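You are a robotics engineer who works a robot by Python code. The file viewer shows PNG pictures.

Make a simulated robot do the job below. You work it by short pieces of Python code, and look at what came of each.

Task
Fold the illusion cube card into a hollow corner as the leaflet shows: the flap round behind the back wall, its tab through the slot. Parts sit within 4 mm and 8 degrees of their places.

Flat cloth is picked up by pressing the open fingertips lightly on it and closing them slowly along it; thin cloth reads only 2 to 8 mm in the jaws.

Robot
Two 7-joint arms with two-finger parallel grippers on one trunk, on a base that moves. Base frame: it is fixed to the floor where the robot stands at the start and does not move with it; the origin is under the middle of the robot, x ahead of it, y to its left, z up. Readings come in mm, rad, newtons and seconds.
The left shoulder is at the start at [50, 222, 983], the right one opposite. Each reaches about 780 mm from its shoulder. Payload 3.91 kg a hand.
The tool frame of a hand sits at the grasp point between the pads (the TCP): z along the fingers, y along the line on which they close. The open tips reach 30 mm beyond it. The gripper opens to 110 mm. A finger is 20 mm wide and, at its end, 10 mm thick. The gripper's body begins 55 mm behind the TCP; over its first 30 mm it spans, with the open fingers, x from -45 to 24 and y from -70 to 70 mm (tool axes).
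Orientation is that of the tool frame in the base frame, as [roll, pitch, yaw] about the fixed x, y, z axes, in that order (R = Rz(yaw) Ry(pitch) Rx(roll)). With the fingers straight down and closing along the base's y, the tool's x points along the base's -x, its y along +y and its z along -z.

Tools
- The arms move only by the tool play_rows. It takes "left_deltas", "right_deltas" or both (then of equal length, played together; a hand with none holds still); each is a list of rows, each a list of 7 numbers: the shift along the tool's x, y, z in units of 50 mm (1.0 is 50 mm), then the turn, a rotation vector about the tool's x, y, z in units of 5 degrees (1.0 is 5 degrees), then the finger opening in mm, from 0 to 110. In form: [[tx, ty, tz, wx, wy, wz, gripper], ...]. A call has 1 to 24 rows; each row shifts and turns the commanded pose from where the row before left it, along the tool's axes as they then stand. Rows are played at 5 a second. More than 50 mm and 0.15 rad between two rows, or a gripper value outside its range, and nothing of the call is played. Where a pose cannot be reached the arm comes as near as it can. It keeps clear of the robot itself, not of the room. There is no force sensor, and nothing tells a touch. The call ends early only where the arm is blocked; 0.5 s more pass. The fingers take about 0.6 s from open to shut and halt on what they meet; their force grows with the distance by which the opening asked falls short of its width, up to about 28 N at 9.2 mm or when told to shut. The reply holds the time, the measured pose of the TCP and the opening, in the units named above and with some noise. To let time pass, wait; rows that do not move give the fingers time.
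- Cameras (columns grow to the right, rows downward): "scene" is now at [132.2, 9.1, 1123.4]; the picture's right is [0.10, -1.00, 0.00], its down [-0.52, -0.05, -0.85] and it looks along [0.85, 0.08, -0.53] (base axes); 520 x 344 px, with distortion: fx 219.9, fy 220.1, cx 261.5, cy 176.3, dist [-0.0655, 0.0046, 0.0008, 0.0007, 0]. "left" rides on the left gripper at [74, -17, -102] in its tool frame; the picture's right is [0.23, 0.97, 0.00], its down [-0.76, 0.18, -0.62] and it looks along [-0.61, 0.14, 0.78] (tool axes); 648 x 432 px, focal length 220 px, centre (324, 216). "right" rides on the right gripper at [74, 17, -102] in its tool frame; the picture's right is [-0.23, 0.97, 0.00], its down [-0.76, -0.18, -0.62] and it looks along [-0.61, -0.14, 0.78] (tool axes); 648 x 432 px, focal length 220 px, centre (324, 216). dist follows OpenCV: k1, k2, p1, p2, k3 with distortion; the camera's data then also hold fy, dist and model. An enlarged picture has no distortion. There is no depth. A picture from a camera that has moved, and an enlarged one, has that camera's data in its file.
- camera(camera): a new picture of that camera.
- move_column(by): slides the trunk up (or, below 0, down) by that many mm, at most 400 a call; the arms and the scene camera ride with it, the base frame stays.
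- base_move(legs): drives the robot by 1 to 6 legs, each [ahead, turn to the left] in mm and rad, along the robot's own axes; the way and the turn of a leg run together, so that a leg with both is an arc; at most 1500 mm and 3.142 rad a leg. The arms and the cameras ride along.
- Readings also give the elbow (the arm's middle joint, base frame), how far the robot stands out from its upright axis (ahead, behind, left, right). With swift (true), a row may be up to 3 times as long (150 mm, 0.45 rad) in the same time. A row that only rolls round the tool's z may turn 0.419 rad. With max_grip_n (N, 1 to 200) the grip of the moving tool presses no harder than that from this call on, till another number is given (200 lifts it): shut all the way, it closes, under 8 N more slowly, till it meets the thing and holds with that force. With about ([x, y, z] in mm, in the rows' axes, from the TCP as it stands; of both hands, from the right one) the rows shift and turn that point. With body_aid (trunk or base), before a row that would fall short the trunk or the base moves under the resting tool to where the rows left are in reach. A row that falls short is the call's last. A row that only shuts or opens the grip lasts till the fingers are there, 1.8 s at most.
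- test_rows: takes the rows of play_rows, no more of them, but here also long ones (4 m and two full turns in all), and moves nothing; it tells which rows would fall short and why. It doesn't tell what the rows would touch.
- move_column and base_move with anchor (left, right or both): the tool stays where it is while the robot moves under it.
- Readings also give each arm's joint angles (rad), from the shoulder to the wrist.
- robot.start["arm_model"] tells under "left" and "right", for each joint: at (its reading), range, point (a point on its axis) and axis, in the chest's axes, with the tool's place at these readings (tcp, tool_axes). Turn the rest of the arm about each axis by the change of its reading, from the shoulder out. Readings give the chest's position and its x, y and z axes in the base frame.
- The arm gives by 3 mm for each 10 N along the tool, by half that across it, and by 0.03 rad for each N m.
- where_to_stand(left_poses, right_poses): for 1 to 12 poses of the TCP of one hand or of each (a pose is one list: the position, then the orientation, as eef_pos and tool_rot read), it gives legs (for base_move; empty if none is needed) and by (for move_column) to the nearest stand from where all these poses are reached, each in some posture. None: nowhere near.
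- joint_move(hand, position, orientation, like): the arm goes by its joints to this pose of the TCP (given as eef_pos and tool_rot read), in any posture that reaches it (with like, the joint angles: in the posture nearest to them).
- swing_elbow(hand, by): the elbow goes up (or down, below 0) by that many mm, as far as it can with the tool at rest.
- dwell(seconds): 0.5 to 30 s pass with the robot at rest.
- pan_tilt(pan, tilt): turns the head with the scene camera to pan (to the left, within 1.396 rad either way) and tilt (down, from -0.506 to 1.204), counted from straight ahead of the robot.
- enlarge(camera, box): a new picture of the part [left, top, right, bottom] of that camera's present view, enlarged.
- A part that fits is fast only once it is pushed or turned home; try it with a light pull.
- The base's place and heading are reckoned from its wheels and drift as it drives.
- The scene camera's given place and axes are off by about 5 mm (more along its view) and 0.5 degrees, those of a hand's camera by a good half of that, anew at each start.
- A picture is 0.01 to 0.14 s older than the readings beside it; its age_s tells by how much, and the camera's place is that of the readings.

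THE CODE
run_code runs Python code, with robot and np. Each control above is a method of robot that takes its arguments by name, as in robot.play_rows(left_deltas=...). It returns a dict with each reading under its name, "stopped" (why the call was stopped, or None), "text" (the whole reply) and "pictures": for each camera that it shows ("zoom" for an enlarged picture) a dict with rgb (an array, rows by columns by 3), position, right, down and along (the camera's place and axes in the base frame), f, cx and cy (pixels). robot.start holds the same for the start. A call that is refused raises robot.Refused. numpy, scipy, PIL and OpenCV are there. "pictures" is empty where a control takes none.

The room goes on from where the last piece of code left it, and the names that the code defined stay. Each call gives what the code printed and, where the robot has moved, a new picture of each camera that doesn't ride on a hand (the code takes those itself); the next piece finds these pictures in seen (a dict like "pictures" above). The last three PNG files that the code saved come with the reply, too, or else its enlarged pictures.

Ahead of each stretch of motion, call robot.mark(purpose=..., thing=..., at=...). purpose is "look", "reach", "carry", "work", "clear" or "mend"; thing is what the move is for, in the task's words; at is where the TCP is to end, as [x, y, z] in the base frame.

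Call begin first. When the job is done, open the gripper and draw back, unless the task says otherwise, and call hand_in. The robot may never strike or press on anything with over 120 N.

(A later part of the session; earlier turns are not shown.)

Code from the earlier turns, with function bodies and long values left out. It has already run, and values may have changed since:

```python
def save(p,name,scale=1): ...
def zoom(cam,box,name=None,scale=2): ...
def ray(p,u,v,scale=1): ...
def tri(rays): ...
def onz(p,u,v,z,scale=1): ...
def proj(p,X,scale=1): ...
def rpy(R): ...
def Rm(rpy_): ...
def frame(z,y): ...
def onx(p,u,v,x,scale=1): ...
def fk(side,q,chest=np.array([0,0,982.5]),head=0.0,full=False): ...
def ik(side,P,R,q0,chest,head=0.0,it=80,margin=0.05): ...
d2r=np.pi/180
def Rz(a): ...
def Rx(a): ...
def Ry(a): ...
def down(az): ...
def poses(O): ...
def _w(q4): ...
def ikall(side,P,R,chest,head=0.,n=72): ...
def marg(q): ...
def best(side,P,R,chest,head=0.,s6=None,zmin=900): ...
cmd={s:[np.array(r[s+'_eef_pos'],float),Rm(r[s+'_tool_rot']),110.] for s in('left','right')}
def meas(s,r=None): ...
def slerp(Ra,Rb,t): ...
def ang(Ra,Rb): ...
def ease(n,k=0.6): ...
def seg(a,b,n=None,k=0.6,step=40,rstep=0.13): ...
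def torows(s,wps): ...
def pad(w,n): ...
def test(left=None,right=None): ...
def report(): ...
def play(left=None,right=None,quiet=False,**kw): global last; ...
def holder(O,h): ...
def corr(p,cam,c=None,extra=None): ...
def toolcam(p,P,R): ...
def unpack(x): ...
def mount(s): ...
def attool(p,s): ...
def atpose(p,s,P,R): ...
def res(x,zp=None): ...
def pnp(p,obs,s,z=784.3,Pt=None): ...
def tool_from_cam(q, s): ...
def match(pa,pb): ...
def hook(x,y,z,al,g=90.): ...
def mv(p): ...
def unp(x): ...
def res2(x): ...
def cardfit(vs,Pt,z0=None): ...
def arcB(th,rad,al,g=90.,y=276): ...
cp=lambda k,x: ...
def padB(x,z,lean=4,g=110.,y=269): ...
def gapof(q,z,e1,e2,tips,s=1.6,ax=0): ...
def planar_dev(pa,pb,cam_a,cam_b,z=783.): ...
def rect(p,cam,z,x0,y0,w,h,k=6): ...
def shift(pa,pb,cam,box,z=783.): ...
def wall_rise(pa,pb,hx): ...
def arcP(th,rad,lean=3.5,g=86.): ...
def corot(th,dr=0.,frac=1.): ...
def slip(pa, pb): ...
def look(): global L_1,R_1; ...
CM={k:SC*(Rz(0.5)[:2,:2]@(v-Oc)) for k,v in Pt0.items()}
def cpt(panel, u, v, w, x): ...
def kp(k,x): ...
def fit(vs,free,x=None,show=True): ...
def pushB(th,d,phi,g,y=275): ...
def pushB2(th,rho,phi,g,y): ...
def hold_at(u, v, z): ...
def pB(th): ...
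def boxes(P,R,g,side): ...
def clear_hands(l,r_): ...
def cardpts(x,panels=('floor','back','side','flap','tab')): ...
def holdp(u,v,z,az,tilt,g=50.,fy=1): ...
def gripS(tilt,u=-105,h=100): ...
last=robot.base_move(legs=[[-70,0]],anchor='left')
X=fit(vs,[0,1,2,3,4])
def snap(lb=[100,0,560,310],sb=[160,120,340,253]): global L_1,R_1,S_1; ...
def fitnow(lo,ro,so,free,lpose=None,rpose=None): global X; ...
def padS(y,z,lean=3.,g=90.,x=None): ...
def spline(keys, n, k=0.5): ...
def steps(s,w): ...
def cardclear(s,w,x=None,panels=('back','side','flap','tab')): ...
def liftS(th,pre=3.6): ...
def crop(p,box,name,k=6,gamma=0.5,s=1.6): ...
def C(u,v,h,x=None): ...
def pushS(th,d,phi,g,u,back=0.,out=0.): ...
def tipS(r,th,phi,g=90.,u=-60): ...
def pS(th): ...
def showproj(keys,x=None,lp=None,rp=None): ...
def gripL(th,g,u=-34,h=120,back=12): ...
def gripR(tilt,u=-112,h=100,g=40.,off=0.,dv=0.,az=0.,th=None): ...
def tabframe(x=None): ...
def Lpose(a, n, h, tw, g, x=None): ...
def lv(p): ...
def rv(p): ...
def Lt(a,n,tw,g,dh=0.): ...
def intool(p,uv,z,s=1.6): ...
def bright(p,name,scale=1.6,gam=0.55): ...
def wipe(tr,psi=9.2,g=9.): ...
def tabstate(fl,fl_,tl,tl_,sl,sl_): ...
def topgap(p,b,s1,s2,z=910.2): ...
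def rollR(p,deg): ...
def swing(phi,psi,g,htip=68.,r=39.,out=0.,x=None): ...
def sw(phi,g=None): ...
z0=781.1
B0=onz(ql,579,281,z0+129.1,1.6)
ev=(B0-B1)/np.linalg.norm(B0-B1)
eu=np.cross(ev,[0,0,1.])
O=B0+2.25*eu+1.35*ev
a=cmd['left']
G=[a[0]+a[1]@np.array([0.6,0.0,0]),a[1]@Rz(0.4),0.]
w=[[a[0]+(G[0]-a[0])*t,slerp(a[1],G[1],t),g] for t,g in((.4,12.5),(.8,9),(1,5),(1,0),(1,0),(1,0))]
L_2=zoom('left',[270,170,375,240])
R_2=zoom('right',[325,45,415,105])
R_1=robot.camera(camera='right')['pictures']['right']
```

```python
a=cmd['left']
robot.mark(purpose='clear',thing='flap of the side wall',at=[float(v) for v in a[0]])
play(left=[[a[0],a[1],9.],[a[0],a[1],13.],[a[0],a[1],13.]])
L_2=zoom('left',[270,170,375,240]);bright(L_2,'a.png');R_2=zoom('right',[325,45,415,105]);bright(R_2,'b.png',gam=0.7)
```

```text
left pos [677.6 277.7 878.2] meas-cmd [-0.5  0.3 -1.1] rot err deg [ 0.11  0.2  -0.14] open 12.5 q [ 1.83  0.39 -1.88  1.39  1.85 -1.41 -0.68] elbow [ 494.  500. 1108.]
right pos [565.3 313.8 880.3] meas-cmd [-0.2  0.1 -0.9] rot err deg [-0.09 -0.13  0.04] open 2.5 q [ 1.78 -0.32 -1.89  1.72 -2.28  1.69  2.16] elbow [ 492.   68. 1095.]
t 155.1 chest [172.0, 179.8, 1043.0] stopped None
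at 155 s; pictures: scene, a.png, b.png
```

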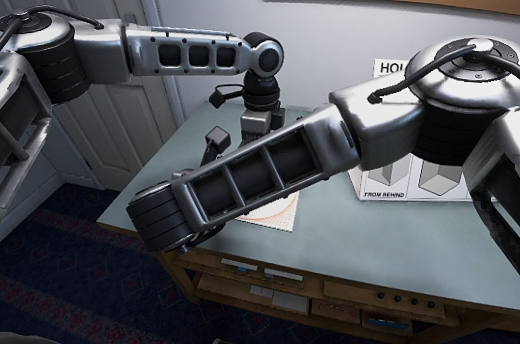

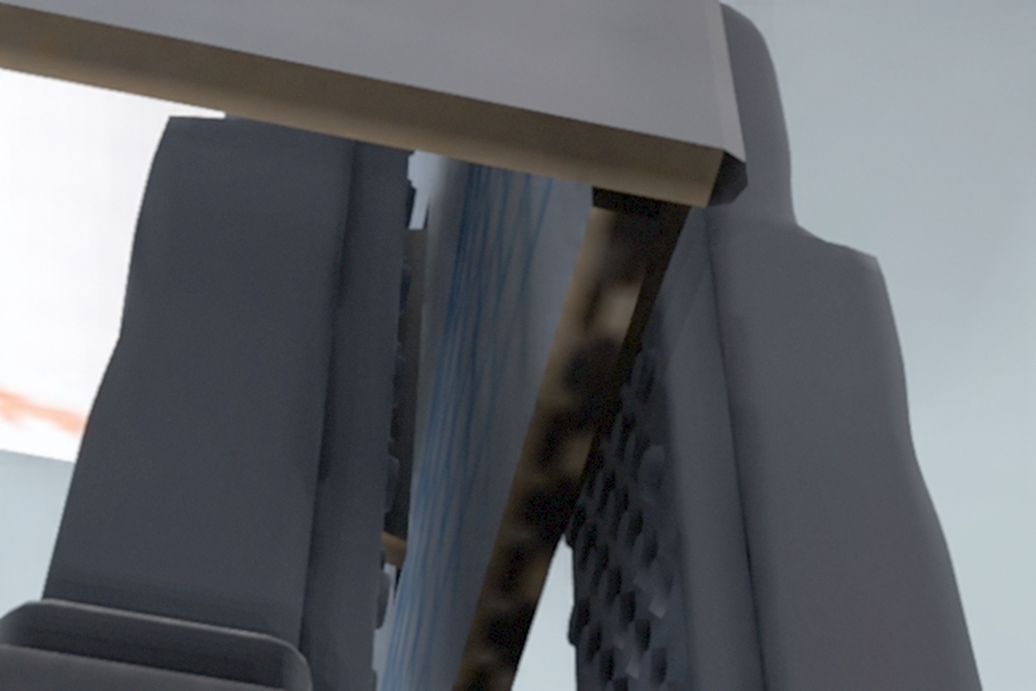

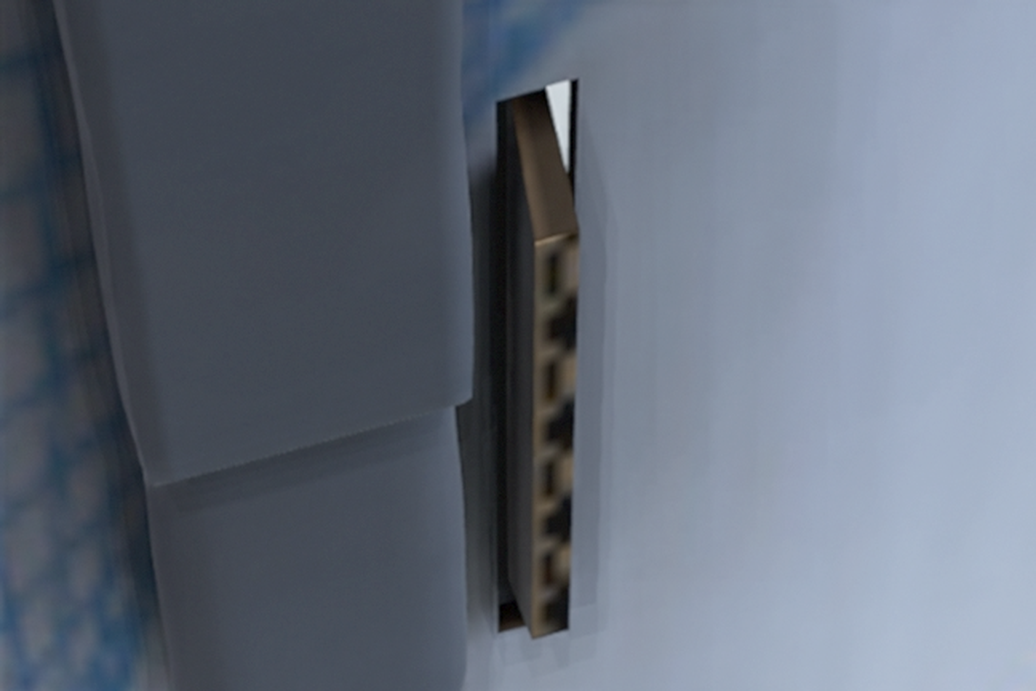

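```python
X[:]=[677.3,305.3,782.45,-2.2,90,89.7,90,90,1.35]
a=cmd['left']
keys=[[a[0],a[1],24.],[a[0]+np.array([0,0,45.]),a[1],30.],[a[0]+np.array([0,12,88.]),a[1],34.],[a[0]+np.array([-5,90,118.]),Rz(5)@a[1],40.],[np.array([665,455,1005.]),down(100),40.]]
wl=[[a[0],a[1],24.]]+spline(keys,13)
b=cmd['right'];c0=C(0,0,0);tgt=np.array([770,326,c0[2]])
def carry(t,dz):
    Q=Rz(2.0*t);return [c0+(tgt-c0)*t+Q@(b[0]-c0)+np.array([0,0,dz]),Q@b[1],0.]
wr=[b]*10+spline([b,carry(.06,5),carry(.5,8),carry(.94,5),carry(1,-0.5)],11)
wl=pad(wl,len(wr))
print(steps('left',wl),steps('right',wr));print([int(clear_hands(p,q_)) for p,q_ in zip(wl,wr)]);print(cardclear('left',wl[:12]))
t=test(left=wl,right=wr)
q=np.array(last['right_joint angles']);ch=np.array(last['chest position'])
for p in wr[10::2]:
    q,e1,e2=ik('right',p[0],p[1],q,ch);print(q.round(2),round(e1,1))
```

```text
(np.float64(28.6), np.float64(0.035)) (np.float64(11.8), np.float64(0.004))
[58, 59, 60, 63, 73, 81, 82, 84, 89, 97, 104, 109, 107, 104, 95, 86, 79, 73, 70, 68, 68]
[10, 11, 12, 13, 17, 29, 41, 53, 72, 89, 107, 123]
21 rows: every row is in reach
[ 1.78 -0.31 -1.88  1.72 -2.29  1.69  2.13] 0.0
[ 1.77 -0.29 -1.87  1.68 -2.31  1.66  2.09] 0.0
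[ 1.76 -0.28 -1.87  1.62 -2.33  1.61  2.02] 0.0
[ 1.74 -0.27 -1.87  1.54 -2.35  1.55  1.96] 0.0
[ 1.72 -0.27 -1.88  1.47 -2.37  1.5   1.91] 0.0
[ 1.7  -0.27 -1.89  1.43 -2.39  1.47  1.89] 0.0
at 155 s; pictures: scene
```

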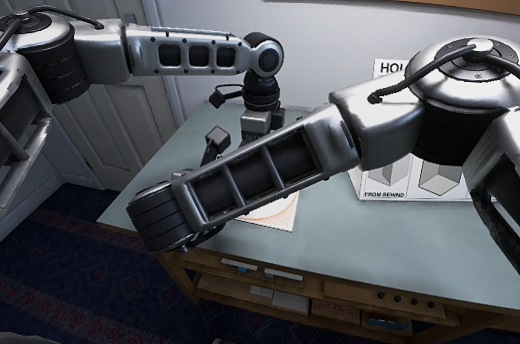

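```python
robot.mark(purpose='clear',thing='flap of the side wall',at=[float(v) for v in wl[13][0]])
play(left=wl[:14])
L_1=robot.camera(camera='left')['pictures']['left'];save(L_1,'a.png',1.6);R_2=zoom('right',[270,0,450,120]);bright(R_2,'b.png',gam=0.7)
```

```text
left pos [ 666.6  457.2 1005.5] meas-cmd [1.6 2.2 0.5] rot err deg [0.   0.33 0.1 ] open 39.0 q [ 2.06  0.78 -1.84  1.39  1.9  -1.72 -0.81] elbow [ 422.  597. 1149.]
right pos [565.2 313.9 880.2] meas-cmd [-0.3  0.2 -1. ] rot err deg [-0.09  0.04 -0.07] open 2.5 q [ 1.78 -0.32 -1.9   1.72 -2.28  1.69  2.16] elbow [ 493.   70. 1095.]
t 158.6 chest [171.1, 179.5, 1045.8] stopped None
at 159 s; pictures: scene, a.png, b.png
```

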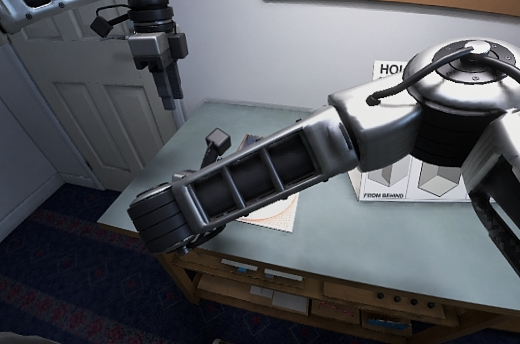

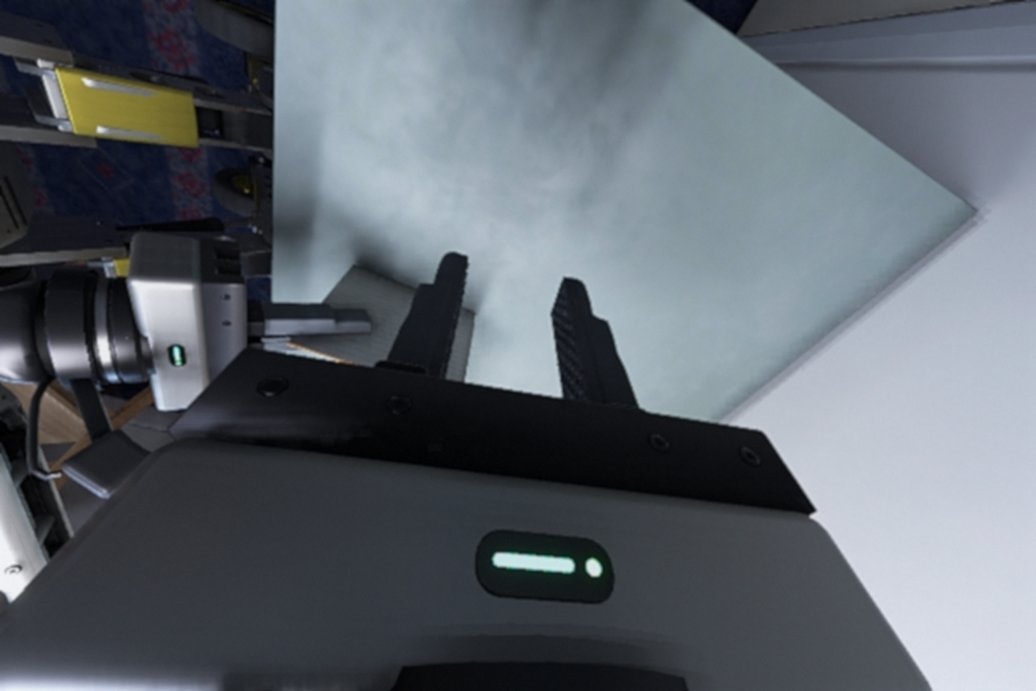

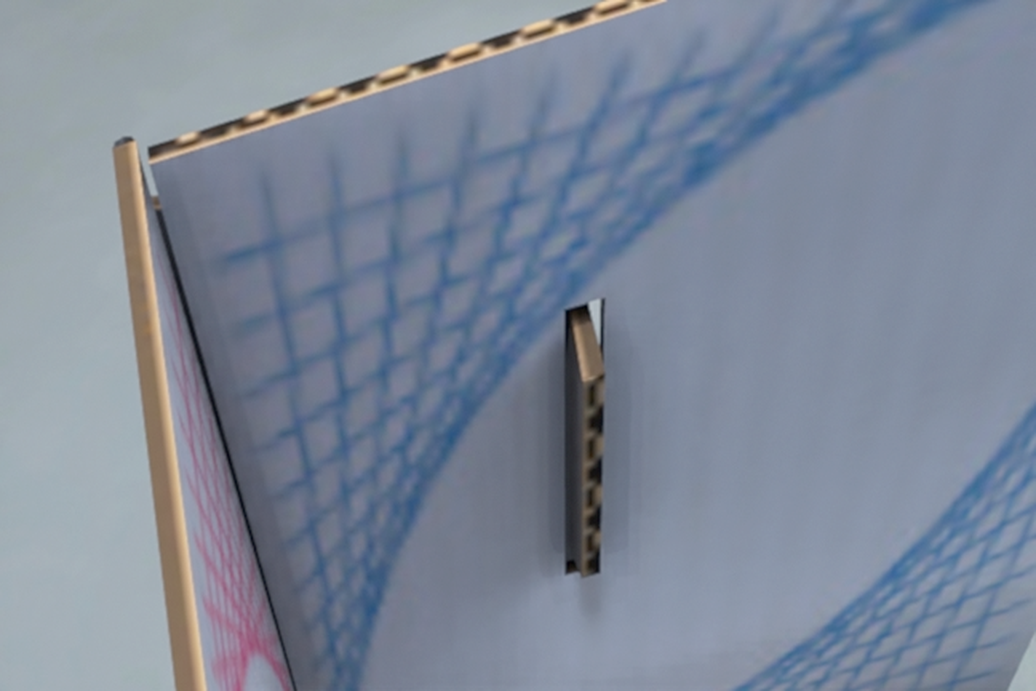

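```python
w=wr[10:];e=w[-1]
robot.mark(purpose='carry',thing='illusion cube card',at=[float(v) for v in e[0]])
play(right=w)
robot.mark(purpose='clear',thing='illusion cube card',at=[float(v) for v in e[0]])
play(right=[[e[0],e[1],8.],[e[0],e[1],18.],[e[0],e[1],26.]])
R_1=robot.camera(camera='right')['pictures']['right'];save(R_1,'a.png',1.6);R_2=zoom('right',[270,0,450,120]);bright(R_2,'b.png',gam=0.7)
```

```text
left pos [ 667.7  455.4 1005.5] meas-cmd [2.7 0.4 0.5] rot err deg [0.06 0.34 0.1 ] open 39.0 q [ 2.06  0.78 -1.84  1.39  1.9  -1.72 -0.81] elbow [ 419.  596. 1150.]
right pos [656.5 332.2 879.8] meas-cmd [-1.4  1.7 -0.9] rot err deg [-0.12 -0.07 -0.06] open 2.5 q [ 1.74 -0.3  -1.94  1.42 -2.34  1.43  1.93] elbow [ 496.   64. 1086.]
t 161.1 chest [171.1, 179.4, 1045.9] stopped None
left pos [ 667.7  455.4 1005.4] meas-cmd [2.7 0.4 0.4] rot err deg [0.06 0.34 0.1 ] open 39.0 q [ 2.06  0.78 -1.84  1.39  1.9  -1.72 -0.81] elbow [ 419.  596. 1150.]
right pos [656.4 332.3 879.6] meas-cmd [-1.5  1.8 -1.1] rot err deg [-0.21 -0.13 -0.2 ] open 25.6 q [ 1.74 -0.3  -1.94  1.42 -2.34  1.43  1.93] elbow [ 496.   64. 1086.]
t 162.5 chest [171.2, 179.4, 1045.8] stopped None
at 163 s; pictures: scene, a.png, b.png
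```

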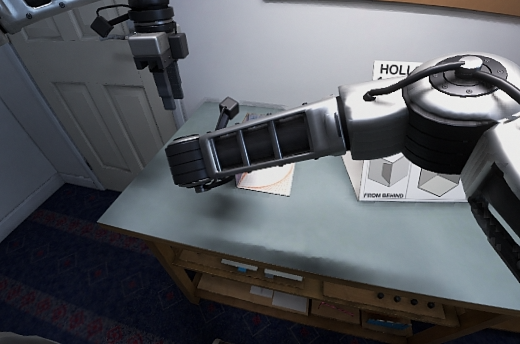

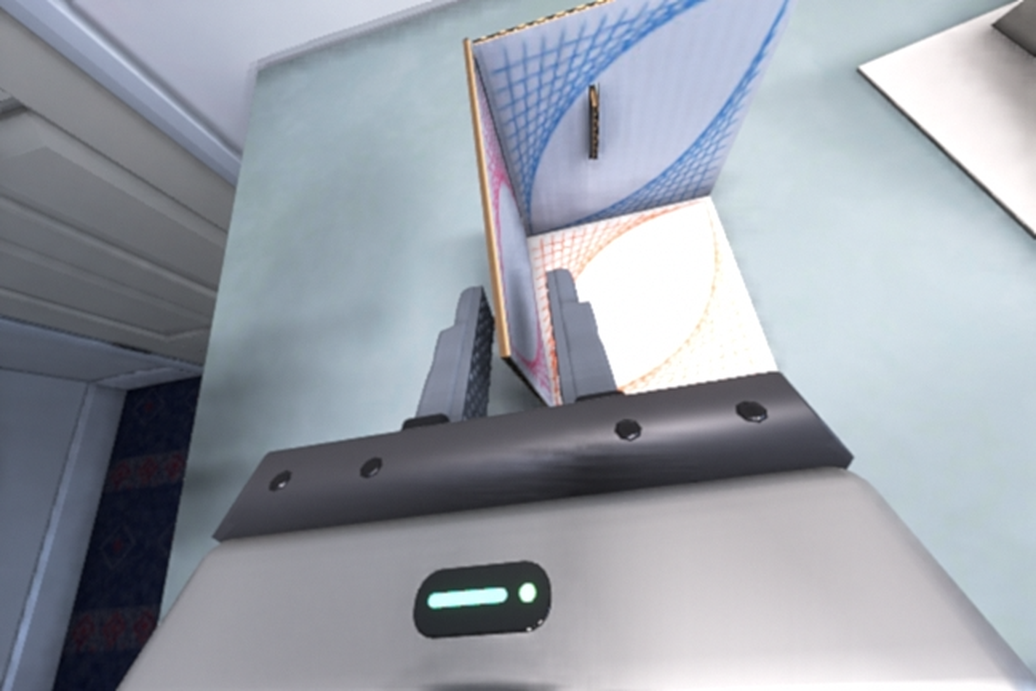

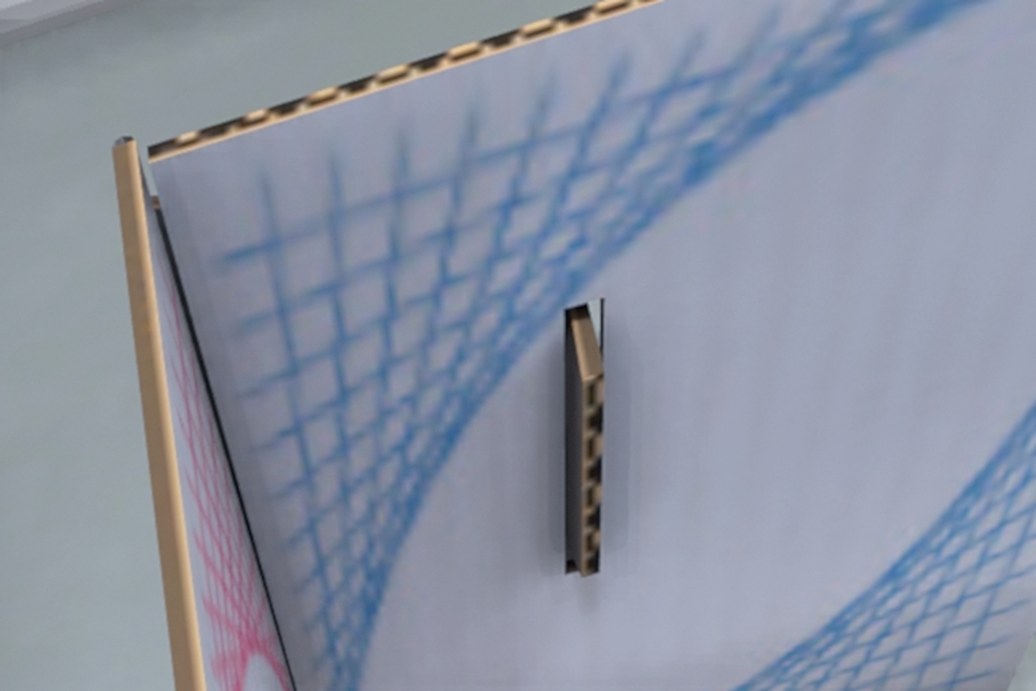

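```python
X[:]=[769.5,327,782.45,-0.3,90,89.4,90,90,1.35]
a=cmd['right'];zt_=a[1][:,2]
keys=[a,[a[0]-zt_*45,a[1],36.],[a[0]-zt_*82+np.array([0,-12,0]),Rz(4)@a[1],46.],[np.array([560,250,945.]),Rz(22)@a[1],50.],[np.array([548,185,945.]),Rz(36)@a[1],50.]]
w=spline(keys,13)
print(steps('right',w),cardclear('right',w),[int(clear_hands(cmd['left'],p)) for p in w])
t=test(right=w)
if 'every row' in t['text']:
    robot.mark(purpose='clear',thing='illusion cube card',at=[float(v) for v in w[-1][0]])
    play(right=w)
    S_1=zoom('scene',[195,95,345,195],'a.png',2);R_1=zoom('right',[170,0,470,200],'b.png',1.6);zoom('scene',[355,50,520,205],'c.png',2)
```

```text
(np.float64(22.3), np.float64(0.093)) [12, 13, 16, 20, 28, 38, 52, 67, 82, 97, 112, 124, 134] [68, 69, 74, 88, 103, 114, 129, 148, 167, 186, 203, 217, 228]
13 rows: every row is in reach
left pos [ 667.7  455.3 1005.1] meas-cmd [2.7 0.3 0.1] rot err deg [0.   0.33 0.1 ] open 39.0 q [ 2.06  0.78 -1.84  1.39  1.9  -1.72 -0.81] elbow [ 419.  596. 1150.]
right pos [545.7 187.2 946.7] meas-cmd [-2.3  2.2  1.7] rot err deg [-0.21 -0.39  0.12] open 49.8 q [ 1.98  0.52 -1.91  2.44 -2.52  1.1   1.69] elbow [ 473. -172. 1150.]
t 165.5 chest [171.1, 179.2, 1045.4] stopped None
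at 165 s; pictures: scene, a.png, b.png, c.png
```

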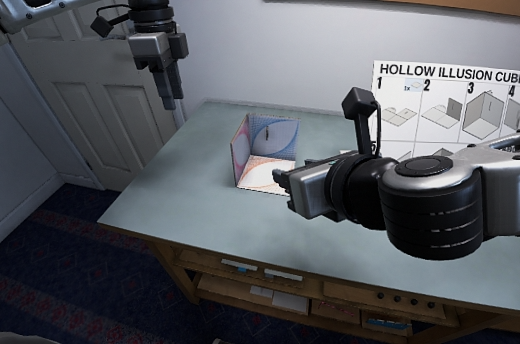

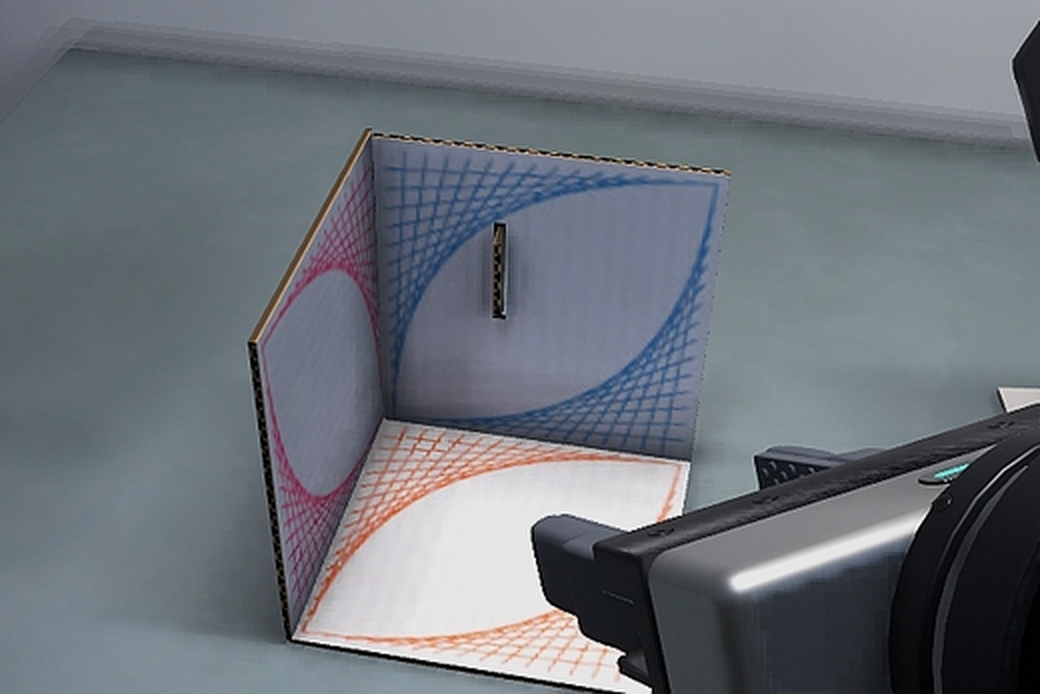

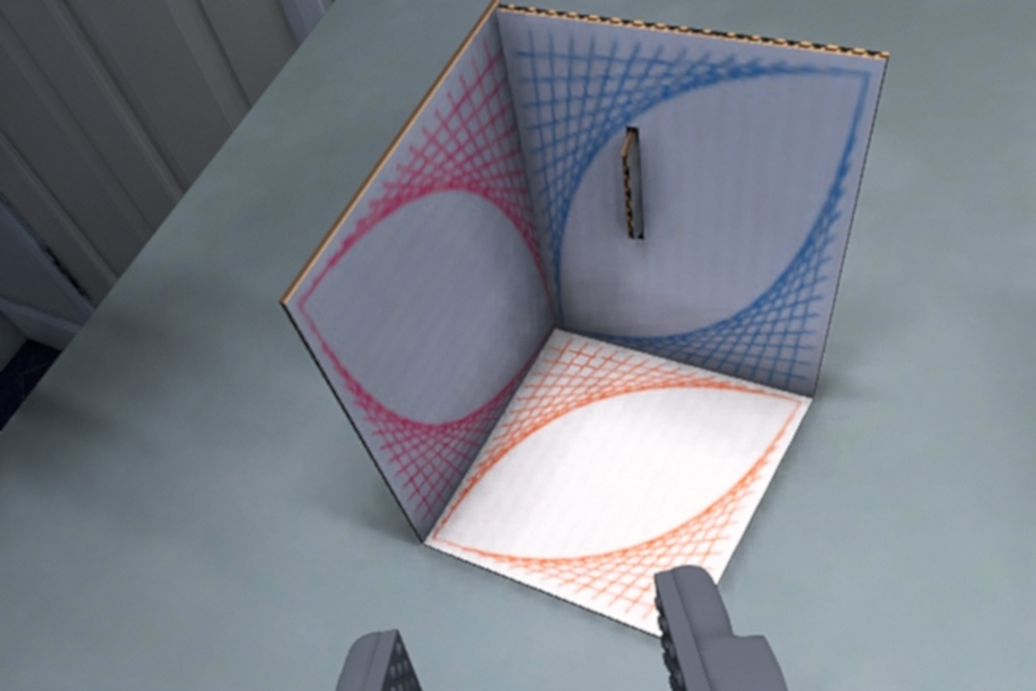

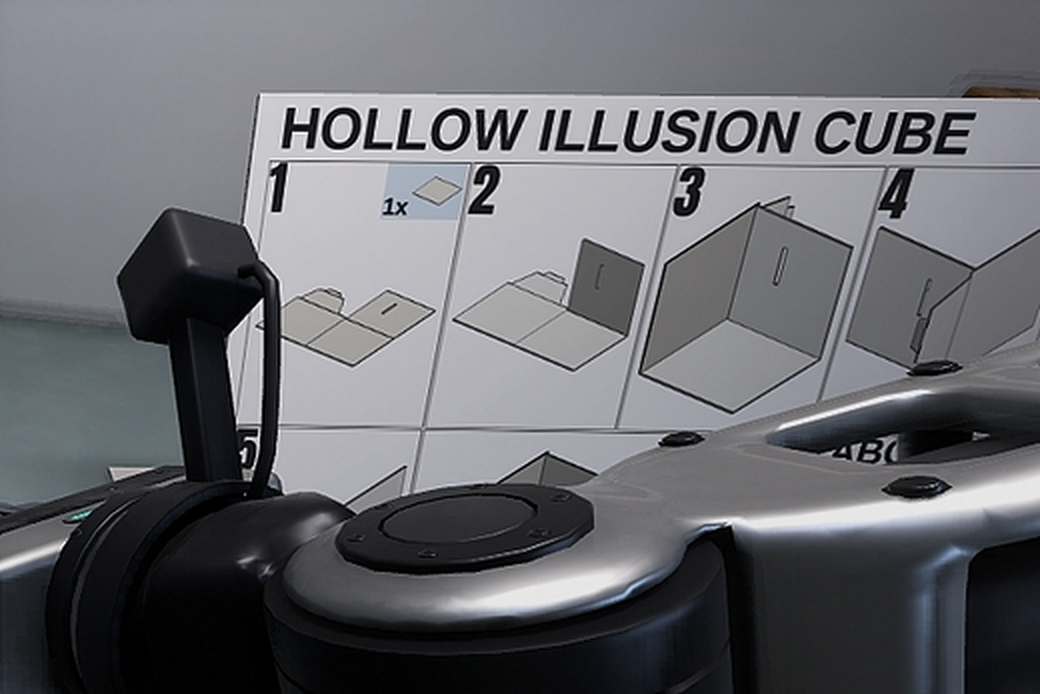

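```python
CM['hbi']=np.array([-1.35,-128.0]);CM['hsi']=np.array([-129.0,-1.35]);CM['hci']=np.array([-1.35,-1.35])
xf=fit([('right',rv(R_1),1.6,{'sNL':(288,303),'hsi':(425,541),'hci':(556,329),'hbi':(812,398),'bFR':(888,58),'bFL':(497,10),'slnR':(644,238),'slfR':(639,128)}),('scene',S_1,2,{'sNL':(258,344),'hsi':(293,637),'hci':(385,419),'hbi':(690,462),'bFR':(730,176),'bFL':(373,138)})],[0,1,3,4,5])
A=zoom('right',[320,25,395,75],'a.png',1.6)
robot.dwell(seconds=10)
B=zoom('right',[320,25,395,75],'b.png',1.6)
print(np.abs(A['rgb'].astype(int)-B['rgb'].astype(int)).mean())
```

```text
x [772.07 328.34 782.45  -0.69  89.64  89.84  90.    90.     1.35] rms 0.76 view shifts [[-0.6, 0.2, -0.6], [1.3, -0.9, 1.5]]
4.6917378734186865
at 175 s; pictures: scene, a.png, b.png
```

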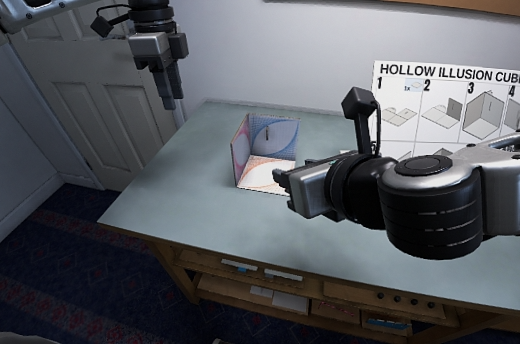

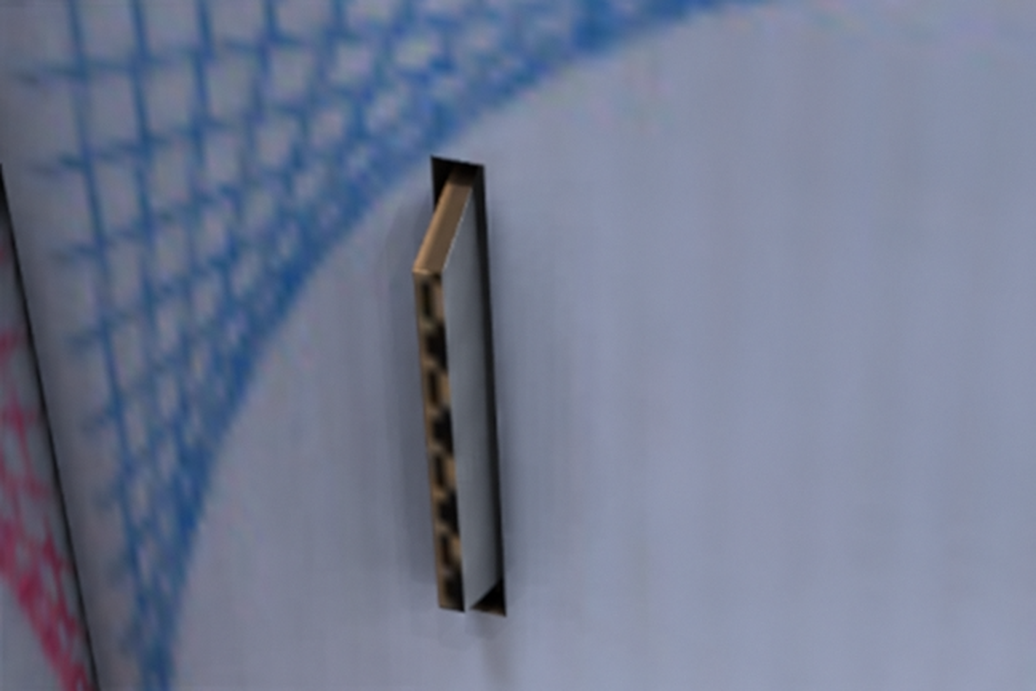

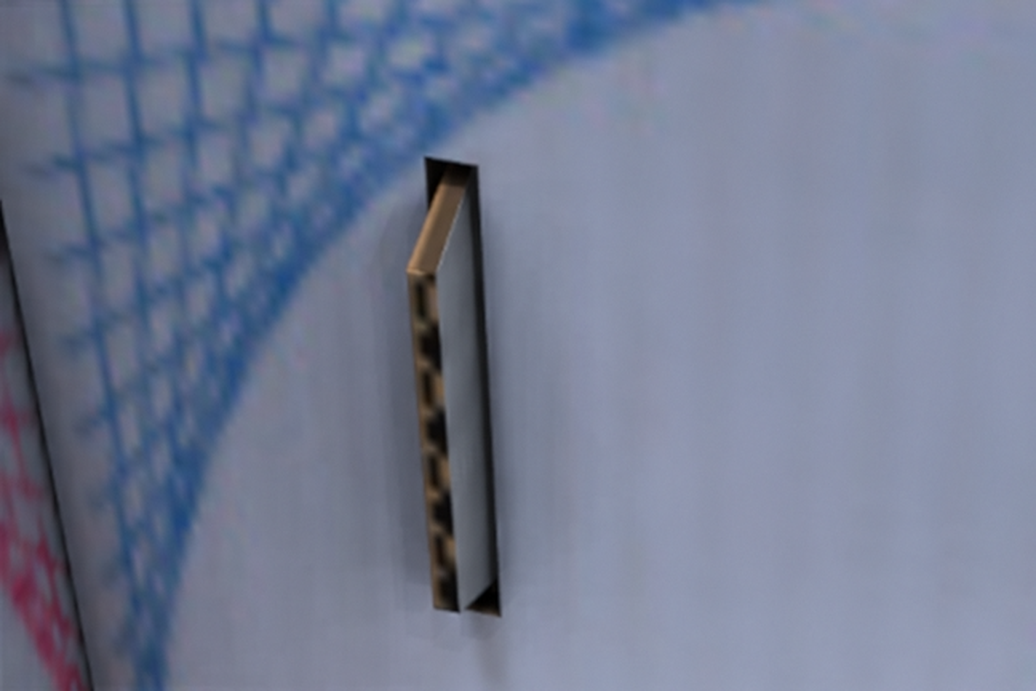

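Request:
hand_in()

```text
Handed in.
```

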